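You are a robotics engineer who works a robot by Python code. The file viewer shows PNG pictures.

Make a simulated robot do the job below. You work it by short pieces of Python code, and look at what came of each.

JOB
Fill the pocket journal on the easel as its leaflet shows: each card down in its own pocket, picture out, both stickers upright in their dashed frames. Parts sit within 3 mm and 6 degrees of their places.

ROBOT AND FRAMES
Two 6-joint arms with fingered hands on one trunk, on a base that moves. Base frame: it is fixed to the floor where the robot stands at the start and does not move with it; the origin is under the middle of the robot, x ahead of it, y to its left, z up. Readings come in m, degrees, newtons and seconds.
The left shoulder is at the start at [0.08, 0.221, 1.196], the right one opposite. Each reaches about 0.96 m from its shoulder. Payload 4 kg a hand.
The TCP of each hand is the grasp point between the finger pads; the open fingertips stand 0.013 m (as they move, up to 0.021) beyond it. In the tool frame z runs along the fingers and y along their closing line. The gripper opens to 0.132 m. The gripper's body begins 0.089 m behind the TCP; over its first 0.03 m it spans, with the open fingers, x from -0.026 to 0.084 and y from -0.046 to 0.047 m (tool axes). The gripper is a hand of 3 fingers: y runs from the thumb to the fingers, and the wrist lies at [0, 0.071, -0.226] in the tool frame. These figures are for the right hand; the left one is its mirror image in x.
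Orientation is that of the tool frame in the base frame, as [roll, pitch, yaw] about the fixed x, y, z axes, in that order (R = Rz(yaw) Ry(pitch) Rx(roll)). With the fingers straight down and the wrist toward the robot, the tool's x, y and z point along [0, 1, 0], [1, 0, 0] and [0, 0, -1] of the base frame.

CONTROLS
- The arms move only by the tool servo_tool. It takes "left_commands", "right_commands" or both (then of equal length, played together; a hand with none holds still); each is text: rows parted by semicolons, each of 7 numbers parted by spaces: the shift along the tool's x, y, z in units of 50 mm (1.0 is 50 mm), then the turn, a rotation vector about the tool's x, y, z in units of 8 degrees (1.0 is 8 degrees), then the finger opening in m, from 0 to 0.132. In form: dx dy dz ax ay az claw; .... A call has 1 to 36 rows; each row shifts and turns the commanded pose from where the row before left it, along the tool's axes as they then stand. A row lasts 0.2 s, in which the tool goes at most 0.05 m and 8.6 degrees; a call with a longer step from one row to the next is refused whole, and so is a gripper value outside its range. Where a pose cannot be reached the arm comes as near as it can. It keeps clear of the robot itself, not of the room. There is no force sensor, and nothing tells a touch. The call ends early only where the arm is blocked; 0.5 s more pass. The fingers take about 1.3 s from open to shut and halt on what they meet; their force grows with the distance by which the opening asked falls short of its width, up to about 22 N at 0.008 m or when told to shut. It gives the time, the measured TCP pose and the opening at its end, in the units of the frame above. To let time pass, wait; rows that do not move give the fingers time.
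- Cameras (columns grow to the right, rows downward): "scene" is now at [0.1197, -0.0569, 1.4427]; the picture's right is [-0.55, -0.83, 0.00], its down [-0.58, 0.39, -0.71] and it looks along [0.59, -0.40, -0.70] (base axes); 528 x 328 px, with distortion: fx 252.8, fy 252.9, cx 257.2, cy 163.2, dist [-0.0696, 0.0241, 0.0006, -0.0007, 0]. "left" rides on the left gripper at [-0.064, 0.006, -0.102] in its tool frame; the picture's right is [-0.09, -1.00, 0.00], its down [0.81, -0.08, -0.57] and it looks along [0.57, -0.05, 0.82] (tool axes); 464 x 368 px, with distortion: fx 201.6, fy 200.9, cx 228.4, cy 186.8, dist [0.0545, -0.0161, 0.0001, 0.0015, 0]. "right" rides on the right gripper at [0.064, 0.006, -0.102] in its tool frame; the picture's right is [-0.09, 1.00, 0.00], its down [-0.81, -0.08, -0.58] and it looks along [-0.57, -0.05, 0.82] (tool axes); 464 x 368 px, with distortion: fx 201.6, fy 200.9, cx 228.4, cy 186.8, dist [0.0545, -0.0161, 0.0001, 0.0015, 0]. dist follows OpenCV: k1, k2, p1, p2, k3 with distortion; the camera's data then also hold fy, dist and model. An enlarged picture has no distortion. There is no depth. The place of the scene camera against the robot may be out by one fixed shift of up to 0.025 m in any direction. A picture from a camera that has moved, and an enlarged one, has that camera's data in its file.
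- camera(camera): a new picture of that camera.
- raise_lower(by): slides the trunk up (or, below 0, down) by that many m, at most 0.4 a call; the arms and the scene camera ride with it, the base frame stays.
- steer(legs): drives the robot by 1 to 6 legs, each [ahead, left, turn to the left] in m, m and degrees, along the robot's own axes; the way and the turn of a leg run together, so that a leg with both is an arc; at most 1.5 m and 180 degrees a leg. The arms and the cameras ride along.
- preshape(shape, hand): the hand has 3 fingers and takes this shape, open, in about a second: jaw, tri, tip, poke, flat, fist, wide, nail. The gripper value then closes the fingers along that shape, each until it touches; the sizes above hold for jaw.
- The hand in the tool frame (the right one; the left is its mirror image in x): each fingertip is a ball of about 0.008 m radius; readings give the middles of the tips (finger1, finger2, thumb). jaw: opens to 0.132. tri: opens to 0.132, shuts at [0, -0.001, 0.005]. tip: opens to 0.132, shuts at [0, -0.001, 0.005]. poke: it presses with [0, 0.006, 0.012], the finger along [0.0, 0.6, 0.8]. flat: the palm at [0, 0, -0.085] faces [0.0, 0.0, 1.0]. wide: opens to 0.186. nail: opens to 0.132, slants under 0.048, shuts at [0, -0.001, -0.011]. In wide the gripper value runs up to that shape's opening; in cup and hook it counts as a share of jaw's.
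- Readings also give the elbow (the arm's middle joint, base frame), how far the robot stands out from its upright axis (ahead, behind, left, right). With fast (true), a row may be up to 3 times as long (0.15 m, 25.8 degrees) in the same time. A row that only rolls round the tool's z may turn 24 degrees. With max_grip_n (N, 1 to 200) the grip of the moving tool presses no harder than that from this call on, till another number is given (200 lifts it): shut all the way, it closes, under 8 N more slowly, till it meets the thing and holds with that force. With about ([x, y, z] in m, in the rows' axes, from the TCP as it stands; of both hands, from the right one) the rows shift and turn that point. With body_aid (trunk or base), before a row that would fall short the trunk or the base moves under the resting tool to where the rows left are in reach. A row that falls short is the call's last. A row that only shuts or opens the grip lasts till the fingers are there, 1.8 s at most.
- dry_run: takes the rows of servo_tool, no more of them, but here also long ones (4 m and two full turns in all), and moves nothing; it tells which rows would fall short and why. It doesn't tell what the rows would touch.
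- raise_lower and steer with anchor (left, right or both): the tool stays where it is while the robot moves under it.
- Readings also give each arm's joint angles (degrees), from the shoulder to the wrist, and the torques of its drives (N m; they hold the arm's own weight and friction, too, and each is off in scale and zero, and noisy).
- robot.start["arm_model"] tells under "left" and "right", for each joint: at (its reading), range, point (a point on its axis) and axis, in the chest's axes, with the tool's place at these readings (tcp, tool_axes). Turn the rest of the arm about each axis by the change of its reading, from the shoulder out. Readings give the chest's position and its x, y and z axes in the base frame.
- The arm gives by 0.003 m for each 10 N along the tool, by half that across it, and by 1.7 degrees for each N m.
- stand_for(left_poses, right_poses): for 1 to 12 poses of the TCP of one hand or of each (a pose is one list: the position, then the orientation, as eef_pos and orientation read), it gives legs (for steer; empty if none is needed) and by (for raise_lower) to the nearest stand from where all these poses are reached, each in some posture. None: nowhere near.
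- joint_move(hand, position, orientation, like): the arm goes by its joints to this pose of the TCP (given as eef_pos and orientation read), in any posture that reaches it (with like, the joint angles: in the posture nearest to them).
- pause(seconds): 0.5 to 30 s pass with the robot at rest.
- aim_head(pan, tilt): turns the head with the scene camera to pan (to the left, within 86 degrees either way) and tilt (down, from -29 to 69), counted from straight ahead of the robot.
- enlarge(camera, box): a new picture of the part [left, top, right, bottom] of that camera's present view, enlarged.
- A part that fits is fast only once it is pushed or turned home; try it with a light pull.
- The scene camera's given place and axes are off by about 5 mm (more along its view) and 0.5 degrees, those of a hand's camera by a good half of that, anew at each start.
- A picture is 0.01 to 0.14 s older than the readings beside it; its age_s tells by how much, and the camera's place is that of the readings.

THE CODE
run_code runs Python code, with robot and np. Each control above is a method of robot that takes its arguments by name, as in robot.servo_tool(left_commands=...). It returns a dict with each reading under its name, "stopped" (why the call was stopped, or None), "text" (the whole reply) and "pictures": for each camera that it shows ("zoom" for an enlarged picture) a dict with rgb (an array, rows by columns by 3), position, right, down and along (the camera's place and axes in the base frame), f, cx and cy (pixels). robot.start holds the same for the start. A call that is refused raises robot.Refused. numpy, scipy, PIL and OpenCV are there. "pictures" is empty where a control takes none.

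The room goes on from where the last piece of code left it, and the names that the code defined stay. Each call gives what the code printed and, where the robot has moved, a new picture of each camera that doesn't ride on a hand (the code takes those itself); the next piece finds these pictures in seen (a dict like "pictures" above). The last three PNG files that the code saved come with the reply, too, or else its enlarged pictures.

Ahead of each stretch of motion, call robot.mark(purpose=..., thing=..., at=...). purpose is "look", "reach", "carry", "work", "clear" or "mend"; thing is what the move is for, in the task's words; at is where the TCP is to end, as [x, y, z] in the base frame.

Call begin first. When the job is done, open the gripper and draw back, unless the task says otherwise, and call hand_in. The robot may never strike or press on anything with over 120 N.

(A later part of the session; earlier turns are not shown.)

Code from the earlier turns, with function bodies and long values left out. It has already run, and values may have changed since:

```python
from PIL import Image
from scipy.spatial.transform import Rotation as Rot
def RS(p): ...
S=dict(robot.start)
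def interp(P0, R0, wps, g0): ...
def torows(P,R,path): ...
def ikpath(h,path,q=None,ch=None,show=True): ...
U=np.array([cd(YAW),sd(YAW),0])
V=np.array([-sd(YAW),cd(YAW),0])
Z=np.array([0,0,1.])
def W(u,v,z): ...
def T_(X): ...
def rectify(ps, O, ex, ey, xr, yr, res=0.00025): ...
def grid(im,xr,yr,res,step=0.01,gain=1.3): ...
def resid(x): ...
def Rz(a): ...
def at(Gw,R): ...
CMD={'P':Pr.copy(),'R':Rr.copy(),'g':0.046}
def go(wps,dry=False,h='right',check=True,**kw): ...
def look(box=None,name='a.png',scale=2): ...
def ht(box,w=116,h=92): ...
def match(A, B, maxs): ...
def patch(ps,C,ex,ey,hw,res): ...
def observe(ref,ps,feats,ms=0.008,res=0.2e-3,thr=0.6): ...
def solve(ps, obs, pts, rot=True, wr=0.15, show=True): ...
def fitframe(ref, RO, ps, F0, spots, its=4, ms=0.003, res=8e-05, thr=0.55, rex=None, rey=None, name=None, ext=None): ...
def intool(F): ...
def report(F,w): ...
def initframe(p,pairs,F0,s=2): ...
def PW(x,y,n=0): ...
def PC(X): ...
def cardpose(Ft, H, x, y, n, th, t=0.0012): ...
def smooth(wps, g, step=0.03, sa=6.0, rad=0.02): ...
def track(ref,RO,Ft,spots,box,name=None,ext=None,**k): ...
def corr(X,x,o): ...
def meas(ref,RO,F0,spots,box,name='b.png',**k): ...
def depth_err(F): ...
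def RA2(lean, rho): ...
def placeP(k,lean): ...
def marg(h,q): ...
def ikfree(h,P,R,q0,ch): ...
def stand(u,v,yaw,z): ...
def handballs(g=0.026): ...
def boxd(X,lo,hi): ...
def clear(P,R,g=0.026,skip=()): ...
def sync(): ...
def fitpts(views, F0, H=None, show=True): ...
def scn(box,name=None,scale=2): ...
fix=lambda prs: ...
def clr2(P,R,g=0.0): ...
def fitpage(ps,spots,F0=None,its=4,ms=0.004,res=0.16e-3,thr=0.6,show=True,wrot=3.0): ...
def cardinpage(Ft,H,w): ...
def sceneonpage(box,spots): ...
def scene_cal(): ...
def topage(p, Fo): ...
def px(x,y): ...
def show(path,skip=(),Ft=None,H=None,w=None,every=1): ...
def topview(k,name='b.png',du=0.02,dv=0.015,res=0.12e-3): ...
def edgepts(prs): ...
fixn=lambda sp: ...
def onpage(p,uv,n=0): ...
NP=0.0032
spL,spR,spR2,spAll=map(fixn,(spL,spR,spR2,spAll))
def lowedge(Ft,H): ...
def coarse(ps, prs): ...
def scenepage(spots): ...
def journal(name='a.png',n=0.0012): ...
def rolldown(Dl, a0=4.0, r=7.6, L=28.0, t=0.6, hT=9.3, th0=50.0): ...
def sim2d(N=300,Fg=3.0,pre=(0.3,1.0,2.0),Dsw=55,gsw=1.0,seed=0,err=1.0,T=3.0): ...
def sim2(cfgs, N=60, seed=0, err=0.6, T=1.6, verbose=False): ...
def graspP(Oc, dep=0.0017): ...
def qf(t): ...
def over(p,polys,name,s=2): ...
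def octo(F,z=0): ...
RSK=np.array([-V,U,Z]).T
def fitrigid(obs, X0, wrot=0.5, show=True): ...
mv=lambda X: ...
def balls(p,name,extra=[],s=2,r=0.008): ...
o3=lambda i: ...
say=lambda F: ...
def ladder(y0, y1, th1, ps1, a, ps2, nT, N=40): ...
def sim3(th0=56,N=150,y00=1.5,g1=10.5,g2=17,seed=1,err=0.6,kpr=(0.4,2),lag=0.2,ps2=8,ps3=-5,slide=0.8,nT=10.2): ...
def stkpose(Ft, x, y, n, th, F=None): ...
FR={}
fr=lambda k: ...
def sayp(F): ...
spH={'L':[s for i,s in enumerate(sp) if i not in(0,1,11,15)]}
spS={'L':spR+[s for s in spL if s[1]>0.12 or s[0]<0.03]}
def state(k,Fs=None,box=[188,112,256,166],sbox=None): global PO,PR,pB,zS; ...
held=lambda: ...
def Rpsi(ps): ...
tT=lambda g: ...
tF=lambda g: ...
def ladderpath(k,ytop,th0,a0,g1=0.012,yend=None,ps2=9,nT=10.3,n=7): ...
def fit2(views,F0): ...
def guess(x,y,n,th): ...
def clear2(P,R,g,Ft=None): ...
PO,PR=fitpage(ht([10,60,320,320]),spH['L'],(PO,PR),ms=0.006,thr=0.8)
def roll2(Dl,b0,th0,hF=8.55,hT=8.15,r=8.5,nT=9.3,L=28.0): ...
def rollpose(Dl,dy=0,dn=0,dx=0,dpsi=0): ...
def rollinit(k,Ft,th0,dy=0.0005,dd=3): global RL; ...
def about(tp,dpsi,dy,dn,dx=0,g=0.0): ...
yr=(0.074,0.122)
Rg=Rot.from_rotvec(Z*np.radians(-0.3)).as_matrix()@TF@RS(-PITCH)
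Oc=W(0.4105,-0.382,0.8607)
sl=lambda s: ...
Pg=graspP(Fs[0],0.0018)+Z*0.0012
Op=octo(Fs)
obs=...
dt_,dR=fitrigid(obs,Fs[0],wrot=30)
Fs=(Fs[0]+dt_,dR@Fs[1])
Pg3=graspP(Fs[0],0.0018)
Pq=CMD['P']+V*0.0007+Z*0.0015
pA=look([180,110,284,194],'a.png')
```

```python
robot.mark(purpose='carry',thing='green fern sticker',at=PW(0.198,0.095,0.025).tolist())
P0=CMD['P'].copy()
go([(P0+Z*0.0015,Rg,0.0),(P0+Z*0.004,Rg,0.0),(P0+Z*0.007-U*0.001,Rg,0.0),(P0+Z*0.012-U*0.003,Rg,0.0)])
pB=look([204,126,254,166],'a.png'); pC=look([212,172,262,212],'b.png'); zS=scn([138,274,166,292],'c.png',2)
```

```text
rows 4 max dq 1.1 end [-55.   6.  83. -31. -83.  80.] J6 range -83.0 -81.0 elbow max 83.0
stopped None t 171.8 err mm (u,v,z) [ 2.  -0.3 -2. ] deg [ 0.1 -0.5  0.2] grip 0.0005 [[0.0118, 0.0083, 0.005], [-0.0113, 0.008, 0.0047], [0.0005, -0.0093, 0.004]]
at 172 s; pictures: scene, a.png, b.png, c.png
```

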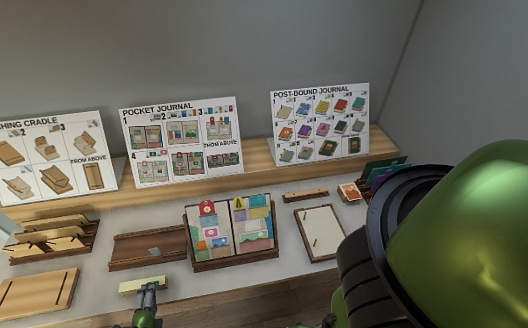

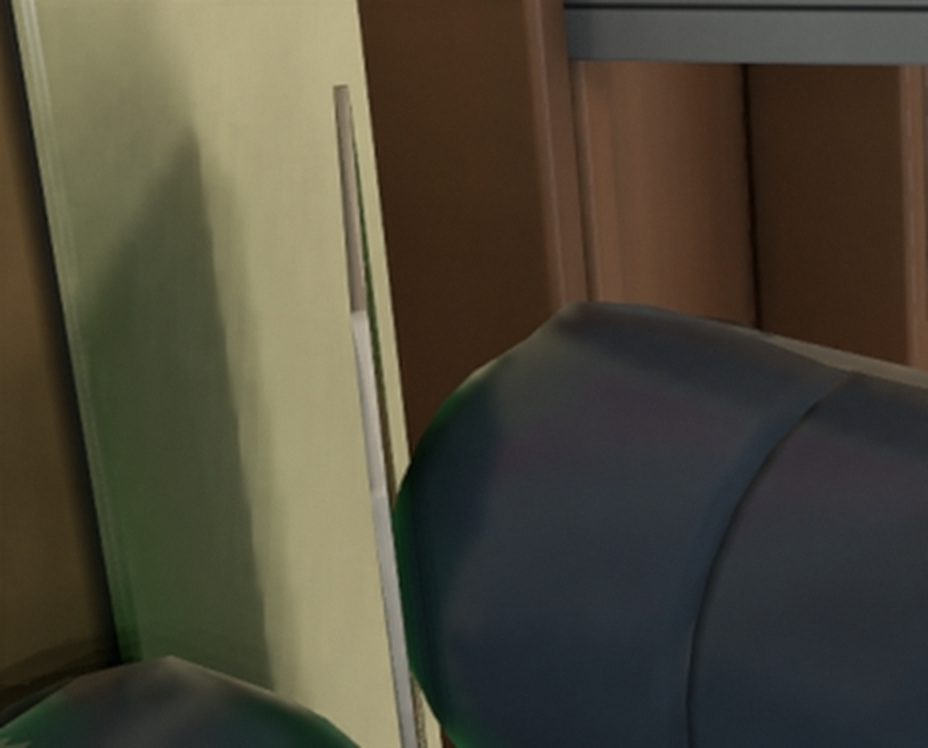

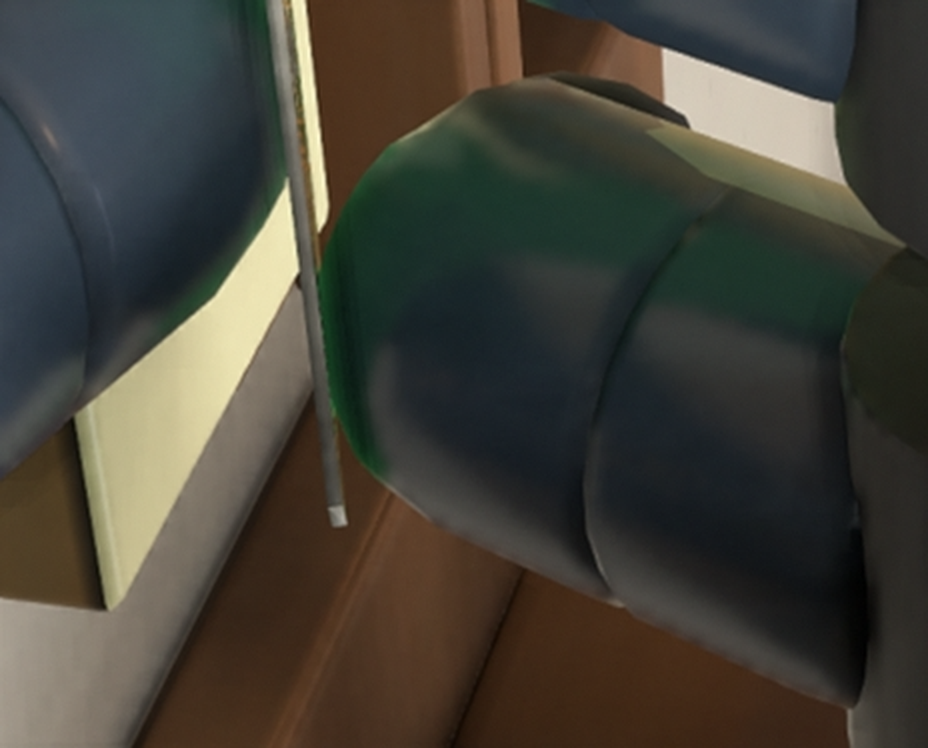

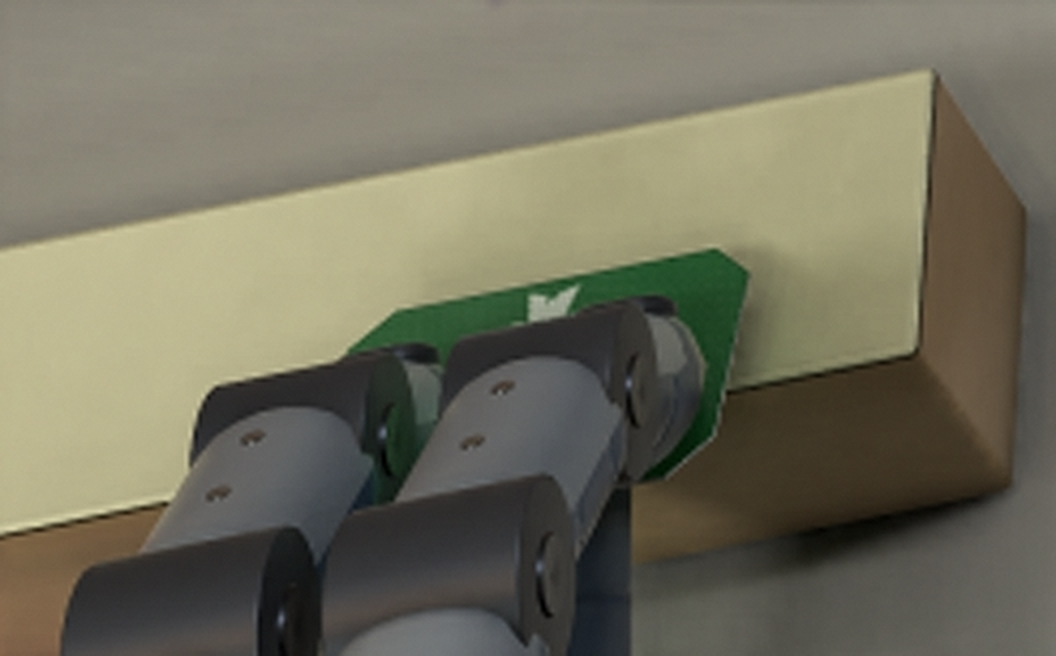

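```python
F0=(CMD['P']+CMD['R']@np.array([0,-0.0005,0.014]),CMD['R']@np.array([[-1,0,0],[0,0,1],[0,1,0]],float).T)
F,_=fitpts([(pB,[(o3(6),(348,86)),(o3(7),(366,310)),(o3(0),(386,491))],False),(pC,[(o3(1),(344,507)),(o3(2),(347,526))],False),
 (zS,[(o3(5),(400,311)),(o3(4),(715,249)),(o3(3),(750,275)),(o3(2),(714,435)),(o3(1),(664,478))],True)],F0,H=0.028)
Ft=intool(F)
TH0=52
for th in(50,52,54):
    P,R=stkpose(Ft,FR['R'][0],0.113,0,th); C,r=handballs(0.0); X=PC(P+C@R.T); seg=np.linspace(X[1],X[2],20)
    print(th,'tip',(X[0,2]*1000-8.6).round(1),'knuckle',(X[1,2]*1000-9-1.5).round(1),'lip',((boxd(seg,[0,0.04,0],[0.26,0.047,0.0065])-np.linspace(0.009,0.011,20)).min()*1000).round(1))
sync()
Pt,Rt=stkpose(Ft,FR['R'][0],0.113,0.010,TH0)
R0=CMD['R']; sl=lambda s:R0@Rot.from_rotvec(Rot.from_matrix(R0.T@Rt).as_rotvec()*s).as_matrix()
path=smooth([(W(0.388,-0.41,0.925),sl(0.1)),(W(0.425,-0.62,0.975),sl(0.75)),(Pt+PR[:,2]*0.022,Rt),(Pt,Rt)],0.0,step=0.03,rad=0.04)
qs=ikpath('right',path,show=False); print([clear2(P,R,0.0,Ft)[0] for P,R,g in path]); print(np.delete(qs,2,1)[::3].round(0))
print(robot.dry_run(right_commands=torows(CMD['P'],CMD['R'],path))['text'])
rollinit('R',Ft,TH0); rp=[(*rollpose(D_),0.0) for D_ in range(0,91,10)]; print(np.delete(ikpath('right',rp,q=qs[-1],show=False),2,1).round(0))
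```

```text
res [0.1 0.1 0.4 0.4 0.3 0.7 1.4 0.4 0.6 0.2] scene shift [-5.1  4.2  1.2] H 28.0
in tool [ 1.11 -0.87 12.98] ex [-1.     0.009 -0.013] ey [-0.014 -0.051  0.999]
50 tip 3.8 knuckle 4.3 lip 4.4
52 tip 4.5 knuckle 5.7 lip 6.7
54 tip 5.2 knuckle 7.1 lip 9.0
[(7.7, 'block'), (21.7, 'block'), (35.3, 'block'), (43.5, 'block'), (55.0, 'block'), (58.4, 'rail'), (57.6, 'rail'), (56.5, 'rail'), (63.1, 'rail'), (63.3, 'page'), (61.9, 'page'), (55.8, 'page'), (48.4, 'page'), (41.5, 'page'), (34.3, 'page'), (24.3, 'page'), (10.3, 'page')]
[[-55.   5.  86. -32. -84.  79.]
 [-55.  -1.  98. -36. -88.  76.]
 [-52. -13. 108. -42. -83.  75.]
 [-45. -25. 115. -48. -72.  74.]
 [-29. -33. 117. -53. -54.  72.]
 [ -8. -35. 114. -52. -33.  63.]]
every row is in reach
right fingertips at the last pose, as now bent (base frame): [[0.55, -0.652, 0.971], [0.553, -0.676, 0.971], [0.554, -0.664, 0.954]]
b0 5.415405261113242 start differs mm [-0.     -0.3314 -0.0089]
[[ -4. -32. 111. -50. -30.  59.]
 [ -4. -32. 114. -38. -35.  47.]
 [ -3. -32. 118. -28. -42.  39.]
 [ -2. -31. 120. -22. -49.  32.]
 [ -1. -30. 123. -17. -56.  27.]
 [  1. -28. 125. -12. -65.  23.]
 [  2. -26. 126. -10. -73.  21.]
 [  3. -25. 127.  -8. -78.  19.]
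 [  4. -23. 128.  -7. -83.  18.]
 [  4. -21. 128.  -5. -87.  17.]]
at 172 s; pictures: scene
```

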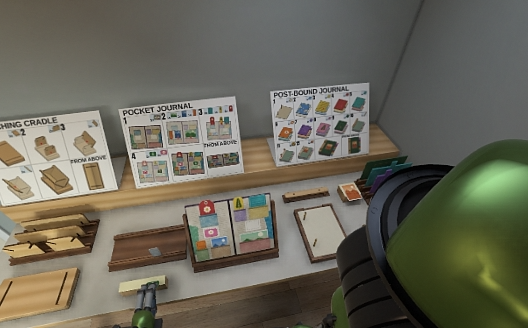

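```python
robot.mark(purpose='carry',thing='green fern sticker',at=Pt.tolist())
go(path,max_grip_n=1.5); sync()
spR3=[(0.178,0.0845,0,0.006),(0.178,0.1125,0,0.0045),(0.152,0.135,NP,0.007),(0.162,0.142,NP,0.009),(0.17,0.132,NP,0.007),(0.2,0.143,NP,0.007),(0.2,0.13,NP,0.007),(0.16,0.024,NP,0.01),(0.178,0.018,NP,0.01),(0.1,0.024,NP,0.01),(0.07,0.024,NP,0.011),(0.078,0.138,NP,0.008),(0.25,0.10,0,0.008),(0.243,0.06,0,0.006),(0.218,0.0845,0,0.006),(0.195,0.012,NP,0.008)]
PO,PR=fitpage(ht([10,10,330,300]),spR3,(PO,PR),ms=0.006,thr=0.8)
p=look(None,'a.png',2); z=scn([230,206,282,239],'b.png',2)
```

```text
rows 17 max dq 7.6 end [ -6. -33. 112. -50. -31.  60.] J6 range -88.0 -31.0 elbow max 117.0
stopped None t 176.3 err mm (u,v,z) [-1.5 -1.1 -0.1] deg [-0.1   0.28 -0.06] grip 0.0 [[0.0122, 0.0073, 0.0059], [-0.0119, 0.0073, 0.0062], [-0.0004, -0.0086, 0.0037]]
page scores [0.93, 0.92, 0.94, 0.91, 0.94, 0.15, 0.15, 0.22, 0.29, 0.0, 0.0, 0.0, 0.7, 0.0, 0.0, 0.84] res [0.08 0.03 0.08 0.03 0.02 0.04] 
 origin [ 0.4592 -0.5175  0.8618] turn deg (page axes) [-0.27 -0.24 -0.19]
at 176 s; pictures: scene, a.png, b.png
```

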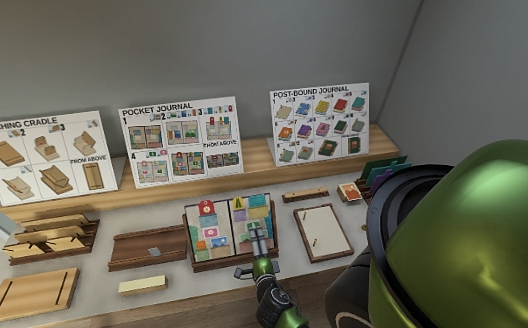

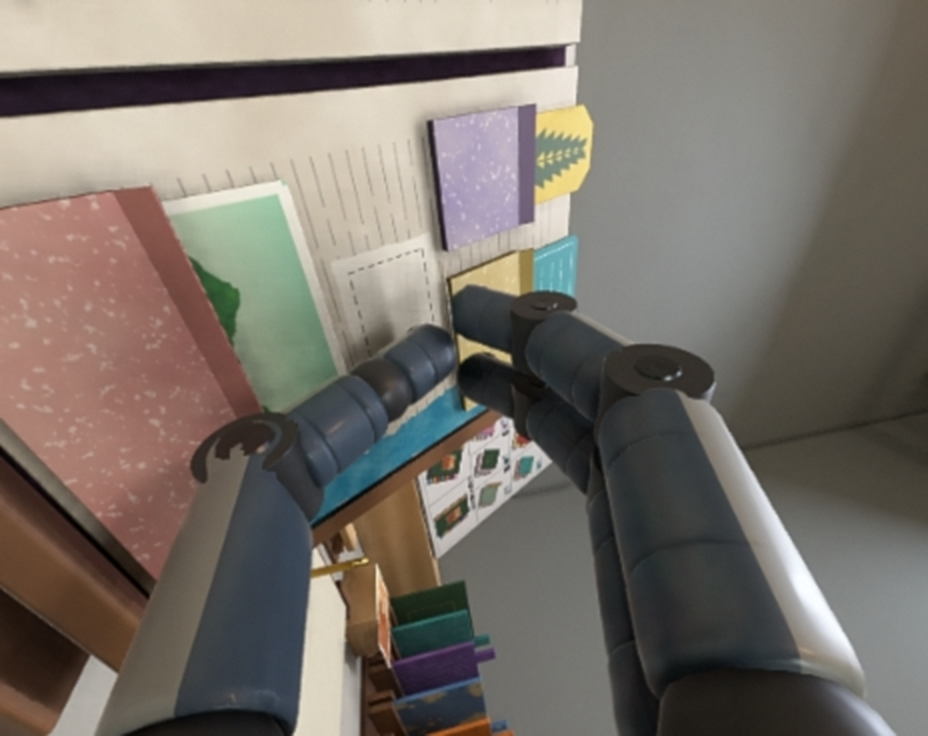

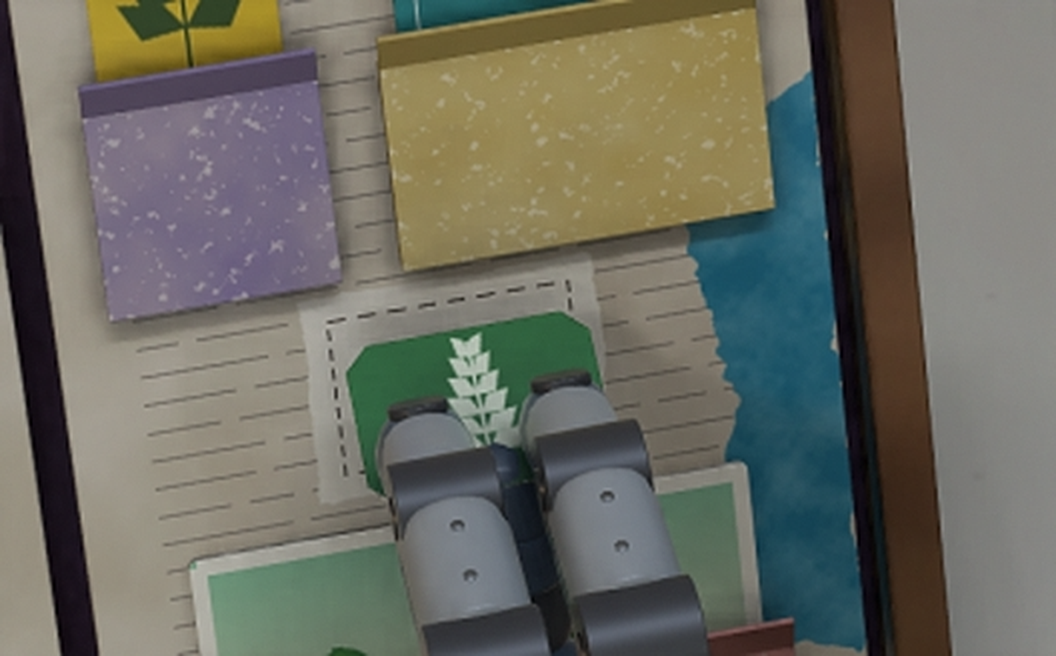

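```python
cand=spR3[:5]+[(x,y,NP,0.007) for x in(0.158,0.172,0.186,0.2,0.214) for y in(0.011,0.03)]+[(0.146,0.10,0,0.007),(0.156,0.09,0,0.007),(0.243,0.07,0,0.008),(0.243,0.085,0,0.008),(0.241,0.105,0,0.007),(0.197,0.147,NP,0.005)]
THp=ht([0,10,330,300]); Fh=fitpage(THp,cand,(PO,PR),ms=0.004,thr=0.8)
spH['R']=cand; spS['R']=[s for s in spL if s[1]>0.12 or s[1]<0.03]+[(0.162,0.139,NP,0.009),(0.205,0.139,NP,0.008),(0.24,0.139,NP,0.008),(0.16,0.022,NP,0.008),(0.245,0.105,0,0.007)]
def state(k,Fs=None,box=[188,112,256,166],sbox=None):
    global PO,PR,pB,zS
    PO,PR=fitpage(ht([0,10,330,300]),spH[k],(PO,PR),ms=0.003,show=False,thr=0.8)
    tips=PC(CMD['P']+np.array(S['right_fingertips'])@CMD['R'].T)*1000; A=PR.T@CMD['R']
    print('frame at',T_(PW(*FR[k],0)),'tips',tips.round(1).tolist(),'psi %.1f'%np.degrees(np.arctan2(A[2,1],A[1,1])),'tool x',A[:,0].round(3))
    pB=look(box,None); Fo=scenepage(spS[k]); zS=topage(scn([239,217,267,235]),Fo); ex=[fr(k)]
    if Fs is not None: sayp(Fs); ex.append(octo(Fs))
    over(pB,ex,'a.png'); over(zS,ex,'b.png')
PO,PR=Fh; state('R',held()); pC=look([212,172,262,212],'c.png')
```

```text
page scores [0.93, 0.92, 0.71, 0.81, 0.93, 0.03, 0.92, 0.06, 0.94, 0.67, 0.91, 0.93, 0.66, 0.87, 0.22, 0.93, 0.87, 0.1, 0.41, 0.62, 0.58] res [0.13 0.06 0.01 0.03 0.05 0.02 0.04 0.03 0.03 0.04 0.11] 
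 origin [ 0.4591 -0.5176  0.8616] turn deg (page axes) [-0.13 -0.16 -0.13]
frame at [ 0.5078 -0.7159  0.9466] tips [[187.9, 106.0, 33.6], [212.0, 106.3, 33.1], [200.5, 92.6, 24.7]] psi 40.9 tool x [-1.    -0.005  0.012]
top edge (x,y,n) [198.94 112.7   11.42] theta 52.0 turn 0.2 roll 0.2
at 176 s; pictures: a.png, b.png, c.png
```

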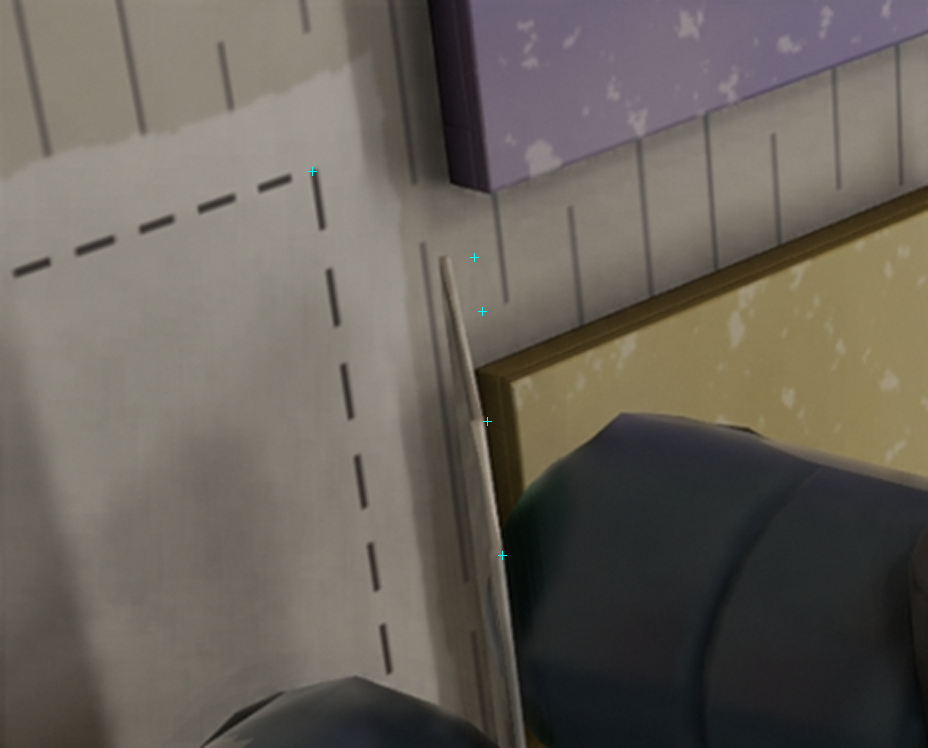

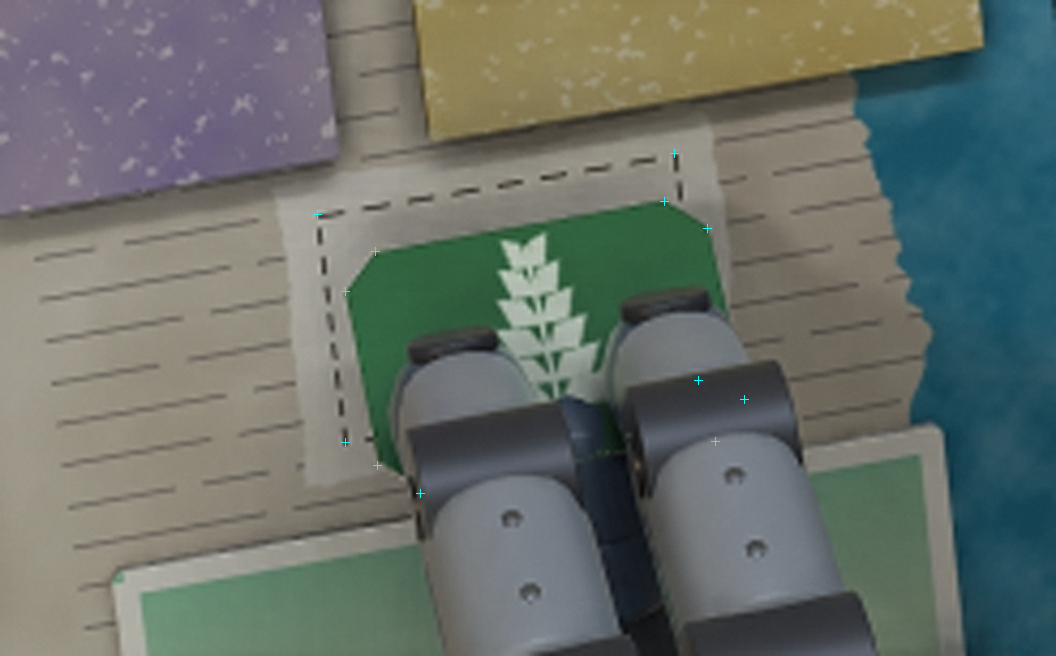

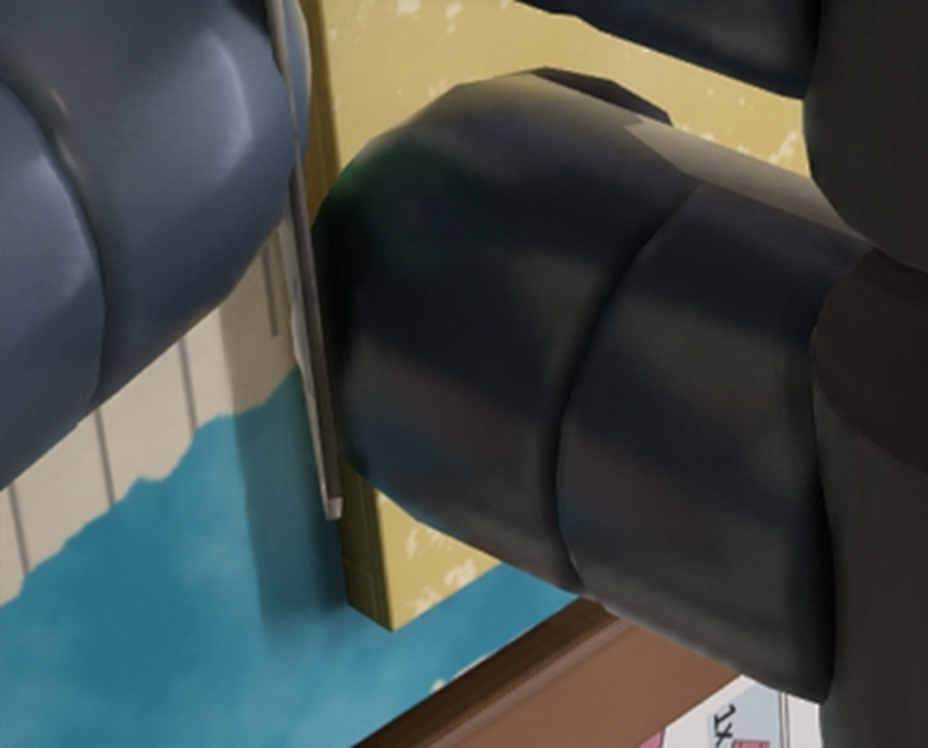

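```python
Fs=fit2([(pB,[(6,(450,256)),(7,(483,420)),(0,(502,553))],0.08),(pC,[(1,(343,498)),(2,(342,518))],0.1),(zS,[(5,(376,252)),(6,(347,292)),(4,(665,201)),(3,(708,229)),(7,(378,466))],0.15)],held()); say(Fs); Ft=intool(Fs)
TH0=54; rollinit('R',Ft,TH0,dy=0.0008,dd=4.5)
print('hand x at the end',(PR.T@rollpose(90)[1])[:,0].round(3))
P1,R1=rollpose(0,dn=0.003)
path=interp(CMD['P'],CMD['R'],[(P1,R1,0.0,0.005)],0)+[(*rollpose(D_),0.0) for D_ in(0,6,12,18,24,30,35)]
full=path+[(*rollpose(D_),0.0) for D_ in(45,55,65,75,85,90)]
d=robot.dry_run(right_commands=torows(CMD['P'],CMD['R'],full))['text']; print(d)
if d.startswith('every row'):
    robot.mark(purpose='work',thing='green fern sticker',at=rollpose(90)[0].tolist())
    go(path,max_grip_n=1); k=roll2(35,RL['b0'],TH0); state('R',guess(FR['R'][0],RL['y'],0,k['th']),box=[176,120,284,206])
```

```text
res [1.4 0.2 0.1 0.6 1.  0.4 1.2 0.9 0.9 3.4]
top edge (x,y,n) [199.05 111.97  10.29] theta 54.7 turn 0.2 roll 0.2
  tip in sticker axes [-11.   -8.5   8.1]
  tip in sticker axes [13.1 -7.9  8. ]
  tip in sticker axes [ 1.4 -9.  -8. ]
  corners [[183.0, 95.7, 33.1], [215.0, 95.8, 33.2], [219.0, 98.2, 29.9], [219.0, 109.7, 13.6], [215.0, 112.0, 10.3], [183.0, 111.9, 10.2], [179.0, 109.6, 13.5], [179.0, 98.0, 29.8]]
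in tool [ 0.99 -1.53 13.43] ex [-1.     0.009 -0.013] ey [-0.014 -0.096  0.995]
b0 4.910563144277491 start differs mm [-0.     -0.5177 -0.1261]
hand x at the end [-1.     0.009  0.013]
every row is in reach
right fingertips at the last pose, as now bent (base frame): [[0.569, -0.649, 0.952], [0.572, -0.673, 0.951], [0.562, -0.662, 0.939]]
rows 9 max dq 7.3 end [ -2. -31. 120. -22. -48.  33.] J6 range -48.0 -30.0 elbow max 120.0
stopped None t 178.6 err mm (u,v,z) [-1.1  2.8  0.9] deg [ 0.   -0.17 -0.24] grip 0.0 [[0.0121, 0.0083, 0.0053], [-0.0119, 0.0075, 0.0048], [-0.0011, -0.0089, 0.0047]]
frame at [ 0.5082 -0.7172  0.947 ] tips [[185.8, 101.1, 16.4], [209.8, 100.0, 16.2], [198.8, 85.2, 9.4]] psi 25.5 tool x [-1.     0.006  0.013]
top edge (x,y,n) [196.79 112.74   0.16] theta 32.4 turn -0.2 roll 0.1
at 179 s; pictures: scene, a.png, b.png
```

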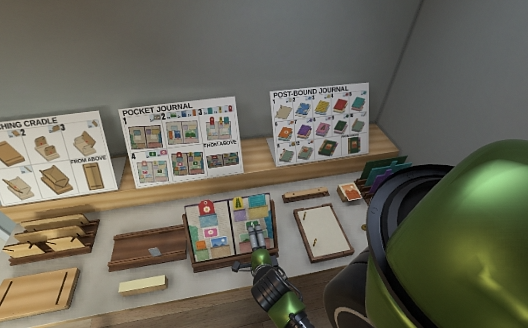

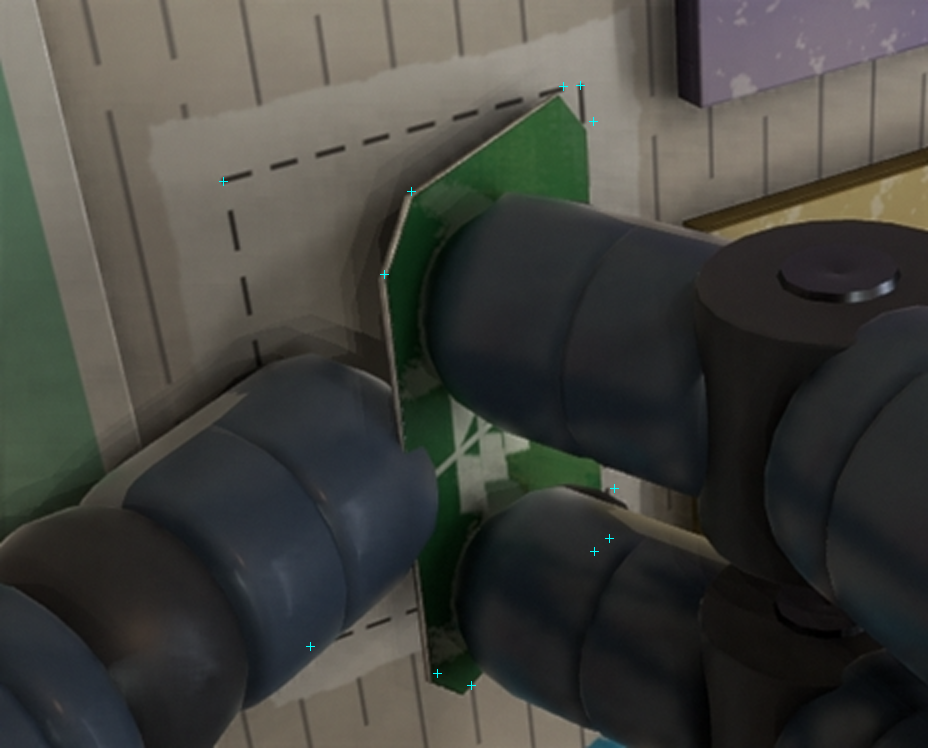

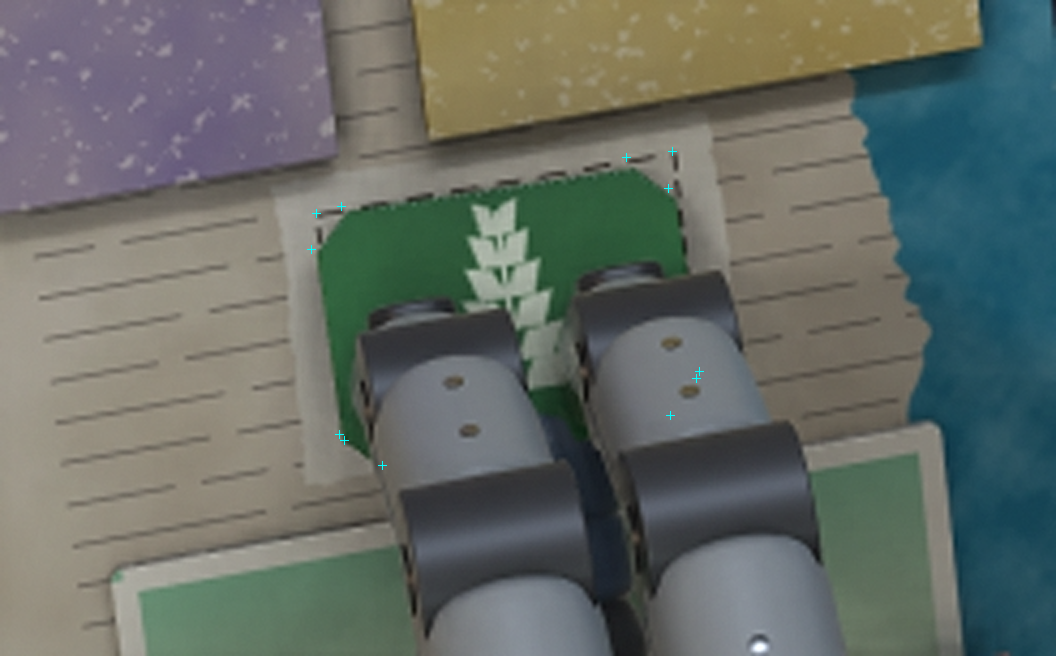

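```python
Fs=fit2([(pB,[(6,(560,97)),(7,(413,195)),(0,(385,280)),(5,(586,130)),(1,(432,682)),(2,(464,694))],0.08),(zS,[(5,(349,211)),(6,(318,254)),(4,(635,168)),(3,(677,199)),(7,(341,441))],0.15)],guess(0.198,0.112,0,34)); print(S['right_joint torques'])
```

```text
res [1.3 1.2 0.6 1.7 1.3 2.2 1.6 2.  1.3 2.  2.4]
top edge (x,y,n) [197.42 111.79   0.34] theta 34.0 turn -1.4 roll 0.4
  tip in sticker axes [-11.2  -4.1   6.8]
  tip in sticker axes [12.8 -4.3  6.2]
  tip in sticker axes [  2.1 -13.   -7.8]
  corners [[180.7, 89.0, 15.8], [212.7, 88.2, 16.1], [216.8, 91.4, 13.9], [217.3, 108.0, 2.7], [213.4, 111.4, 0.5], [181.4, 112.2, 0.2], [177.3, 109.0, 2.4], [176.8, 92.4, 13.6]]
[0.3, 0.27, -0.18, 7.48, -0.33, 0.68, 0.25]
at 179 s; pictures: none, as the robot has not moved
```

```python
RL['R']=Rot.from_rotvec(np.radians([0,0.2,1.2])).as_matrix()@RL['R']; RL['x']-=0.0002
go([(*rollpose(D_,dy=dy,dn=dn),0.0) for D_,dy,dn in((40,0.0008,0),(45,0.0015,-0.0002),(50,0.002,-0.0005),(55,0.002,-0.0009),(59,0.002,-0.0012))])
k=roll2(59,RL['b0'],TH0); state('R',guess(FR['R'][0],0.113,0,k['th']),box=[176,120,284,206]); print(S['right_joint torques'])
```

```text
rows 5 max dq 8.7 end [  3. -27. 126.  -9. -70.  19.] J6 range -70.0 -53.0 elbow max 126.0
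stopped None t 180.0 err mm (u,v,z) [-5.7  2.   2.7] deg [-0.13 -0.56 -0.  ] grip 0.0003 [[0.0121, 0.0083, 0.0053], [-0.0123, 0.0094, 0.0049], [0.0005, -0.0121, 0.0061]]
frame at [ 0.5113 -0.7174  0.9454] tips [[186.6, 101.2, 14.7], [211.0, 102.5, 14.6], [198.3, 81.5, 9.5]] psi 11.5 tool x [-0.999 -0.011  0.03 ]
top edge (x,y,n) [197.79 112.82   3.61] theta 20.6 turn 0.1 roll -0.1
[0.73, 2.62, -0.42, 6.91, -0.21, 0.58, 0.23]
at 180 s; pictures: scene, a.png, b.png
```

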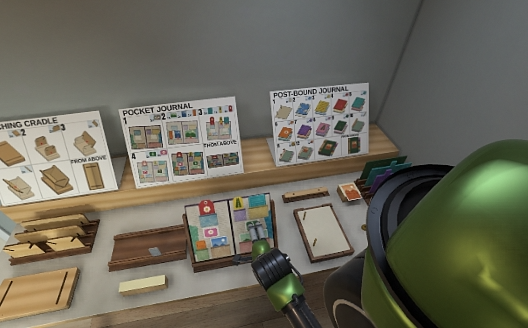

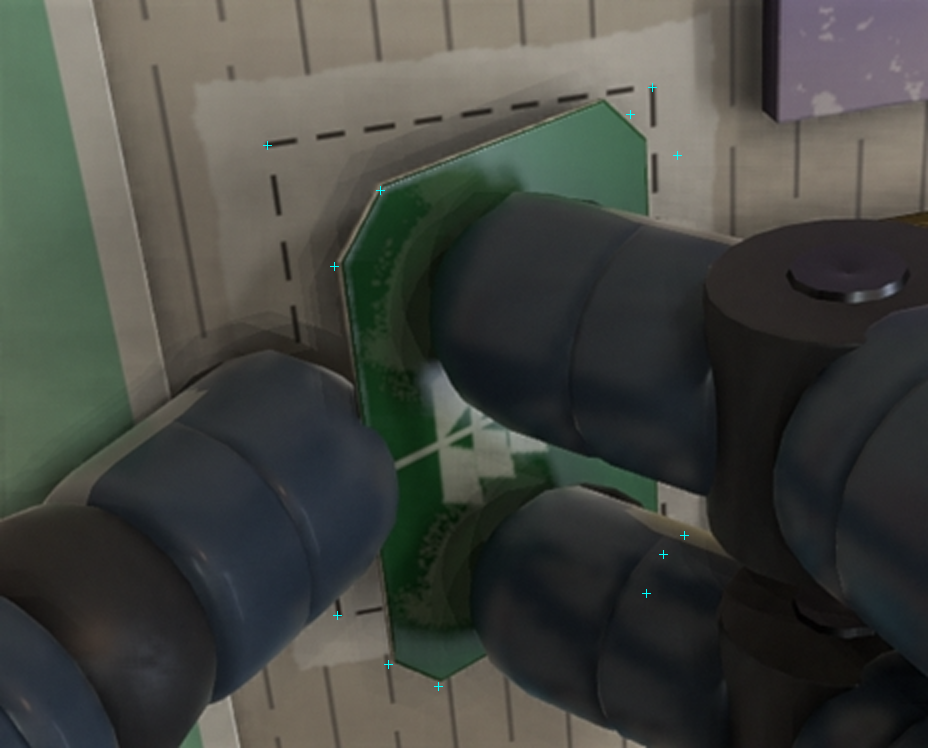

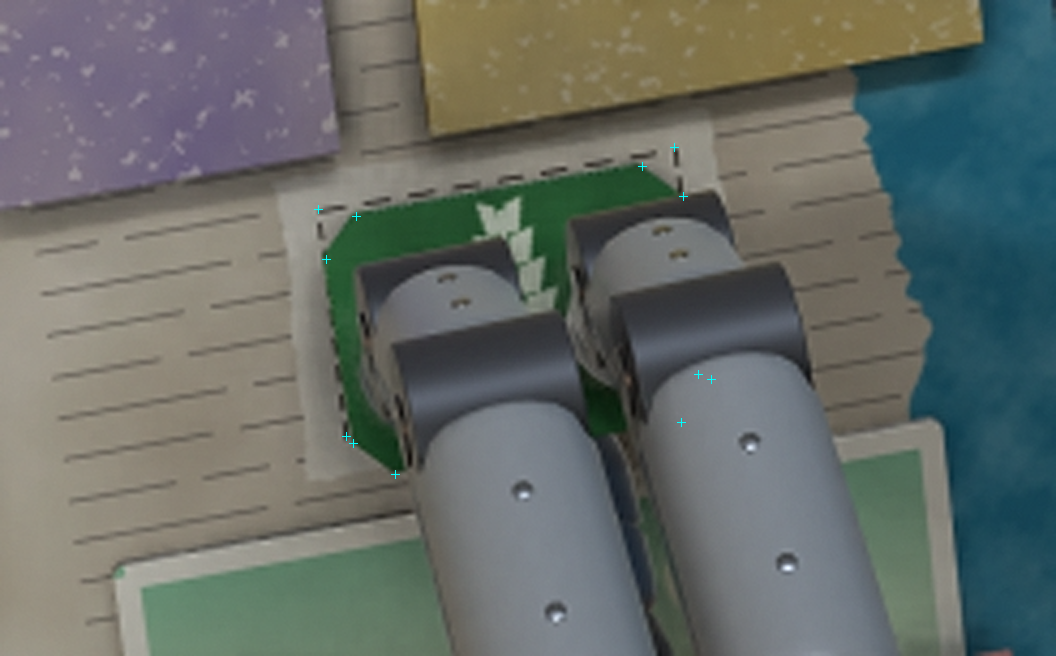

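```python
Fs=fit2([(pB,[(6,(605,100)),(7,(382,187)),(0,(344,265)),(5,(646,139)),(1,(396,662)),(2,(442,680))],0.08),(zS,[(5,(355,213)),(6,(325,255)),(4,(640,166)),(7,(348,440))],0.15)],guess(0.198,0.112,0,28))
pA=look([180,110,284,194],None); balls(pA,'a.png',[octo(Fs)],r=0.0086)
```

```text
res [0.5 1.6 1.1 0.2 0.9 1.8 2.9 2.6 4.8 2.4]
top edge (x,y,n) [197.59 111.54   0.12] theta 29.3 turn 0.1 roll -0.3
  tip in sticker axes [-11.1  -2.1   7.2]
  tip in sticker axes [13.3 -1.   7.8]
  tip in sticker axes [  0.6 -16.8  -7. ]
  corners [[181.7, 87.1, 13.9], [213.7, 87.2, 13.7], [217.7, 90.7, 11.8], [217.6, 108.1, 2.0], [213.6, 111.6, 0.0], [181.6, 111.5, 0.2], [177.6, 108.0, 2.2], [177.7, 90.6, 11.9]]
at 180 s; pictures: a.png
```

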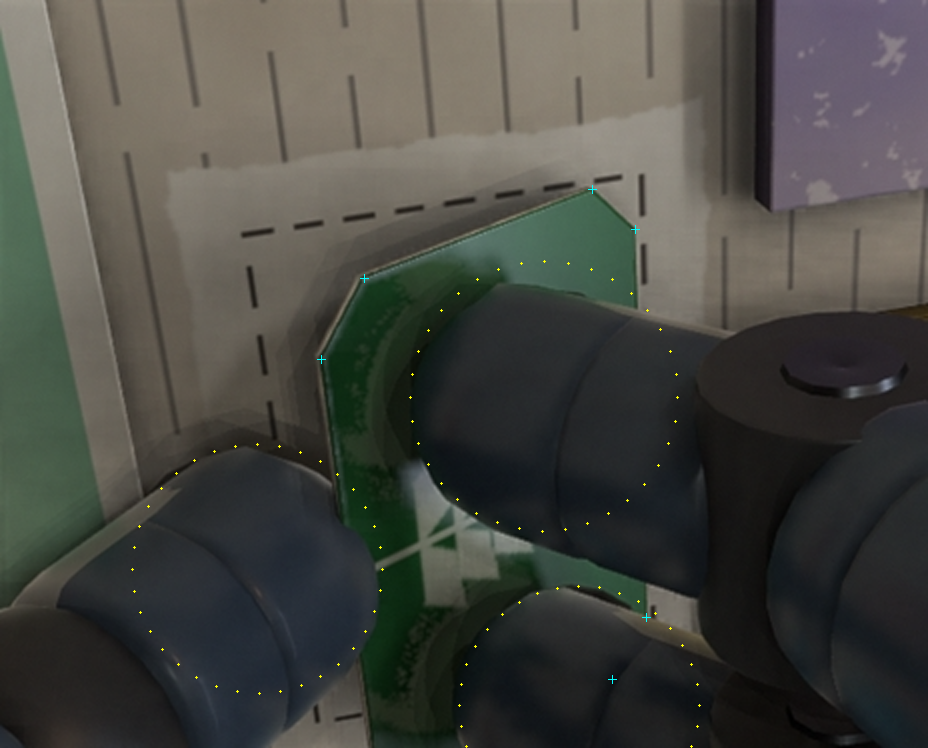

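```python
def about2(tp,dpsi,dy,dn,dx,roll,g):
    C=CMD['P']+CMD['R']@tp; R=Rot.from_rotvec(PR[:,1]*np.radians(roll)).as_matrix()@Rot.from_rotvec(PR[:,0]*np.radians(dpsi)).as_matrix()@CMD['R']
    return C+PR@np.array([dx,dy,dn])/1000-R@tp,R,g
tp=np.array([0,0.010,0.005])
path=[about2(tp,*a) for a in((-3.5,0,0.0,0.1,-0.2,0.0),(-7.5,-0.1,-1.0,0.2,-0.4,0.005),(-11.3,-0.2,-3.2,0.3,-0.6,0.005),(-14.3,-0.3,-5.0,0.3,-0.8,0.005))]
go(path); state('R',None,box=[168,120,288,216]); print(S['right_joint torques'])
TH=ht([150,100,300,240]); xr=(0.169,0.229); Image.fromarray(grid(rectify(TH,PW(0,0,0.0003),PR[:,0],PR[:,1],xr,yr,0.06e-3),xr,yr,0.06e-3,0.005,1.2)).save('c.png')
```

```text
rows 4 max dq 6.5 end [  6. -19. 128.  -4. -93.  15.] J6 range -93.0 -76.0 elbow max 128.0
stopped None t 181.3 err mm (u,v,z) [-2.1  2.6  2.6] deg [ 0.13 -0.36 -0.18] grip 0.0072 [[0.0117, 0.0102, 0.0049], [-0.0117, 0.0098, 0.0043], [0.0002, -0.0128, 0.0034]]
frame at [ 0.5093 -0.7175  0.9462] tips [[187.2, 103.3, 8.1], [210.6, 102.9, 8.3], [198.7, 80.4, 10.7]] psi -3.1 tool x [-1.     0.001  0.017]
[-0.35, 4.18, -0.54, 6.08, -0.2, 0.64, 0.25]
at 181 s; pictures: scene, a.png, b.png, c.png
```

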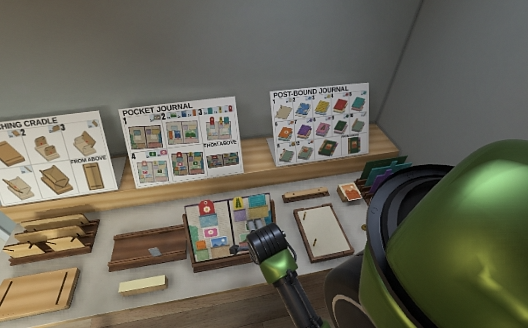

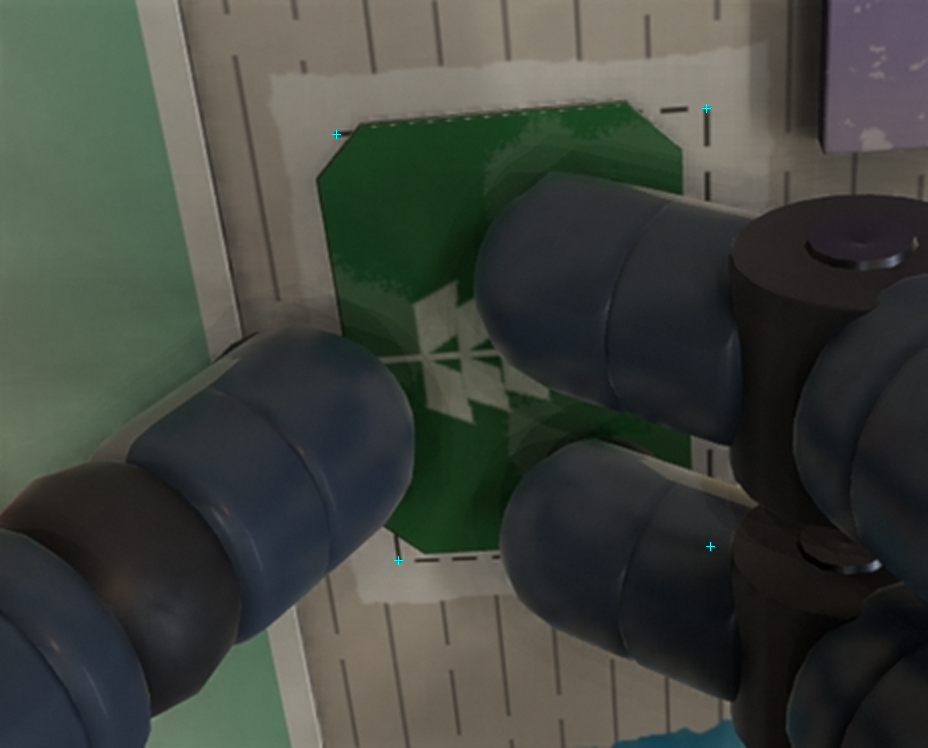

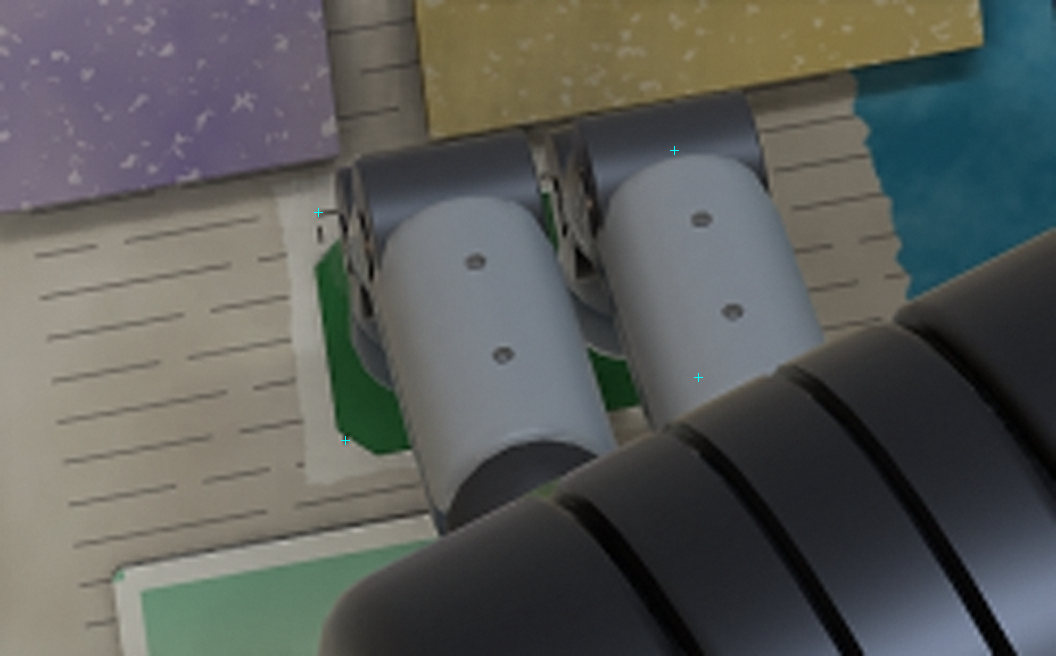

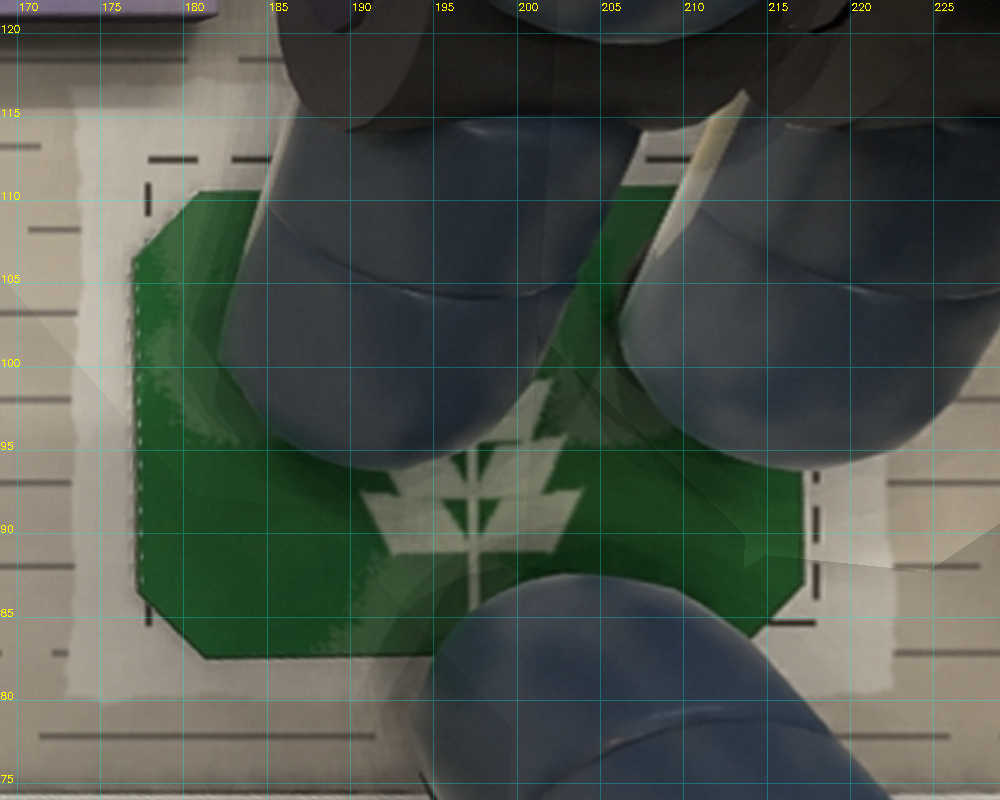

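```python
P0,R0=CMD['P'].copy(),CMD['R'].copy(); Pd=P0-PR[:,2]*0.0018
robot.mark(purpose='work',thing='green fern sticker',at=Pd.tolist())
go([(Pd,R0,0.005),(Pd,R0,0.005),(Pd,R0,0.005),(P0+PR@np.array([0.0004,0.001,0.0003]),R0,0.005),(P0+PR@np.array([0.0008,0.0024,0.0009]),R0,0.005)])
state('R',None,box=[168,120,288,216])
TH=ht([150,100,300,240]); Image.fromarray(grid(rectify(TH,PW(0,0,0.0003),PR[:,0],PR[:,1],xr,yr,0.06e-3),xr,yr,0.06e-3,0.005,1.2)).save('a.png')
```

```text
rows 5 max dq 1.4 end [  6. -19. 128.  -4. -93.  15.] J6 range -93.0 -93.0 elbow max 128.0
stopped None t 183.0 err mm (u,v,z) [-2.1  2.8  0.4] deg [ 0.13 -0.26 -0.08] grip 0.0039 [[0.0117, 0.0102, 0.0049], [-0.0114, 0.0084, 0.0048], [-0.0001, -0.0116, 0.0036]]
frame at [ 0.5098 -0.7183  0.9475] tips [[187.2, 104.2, 8.8], [210.3, 102.4, 8.6], [199.1, 82.5, 11.1]] psi -3.2 tool x [-1.    -0.     0.018]
at 183 s; pictures: scene, b.png, a.png
```

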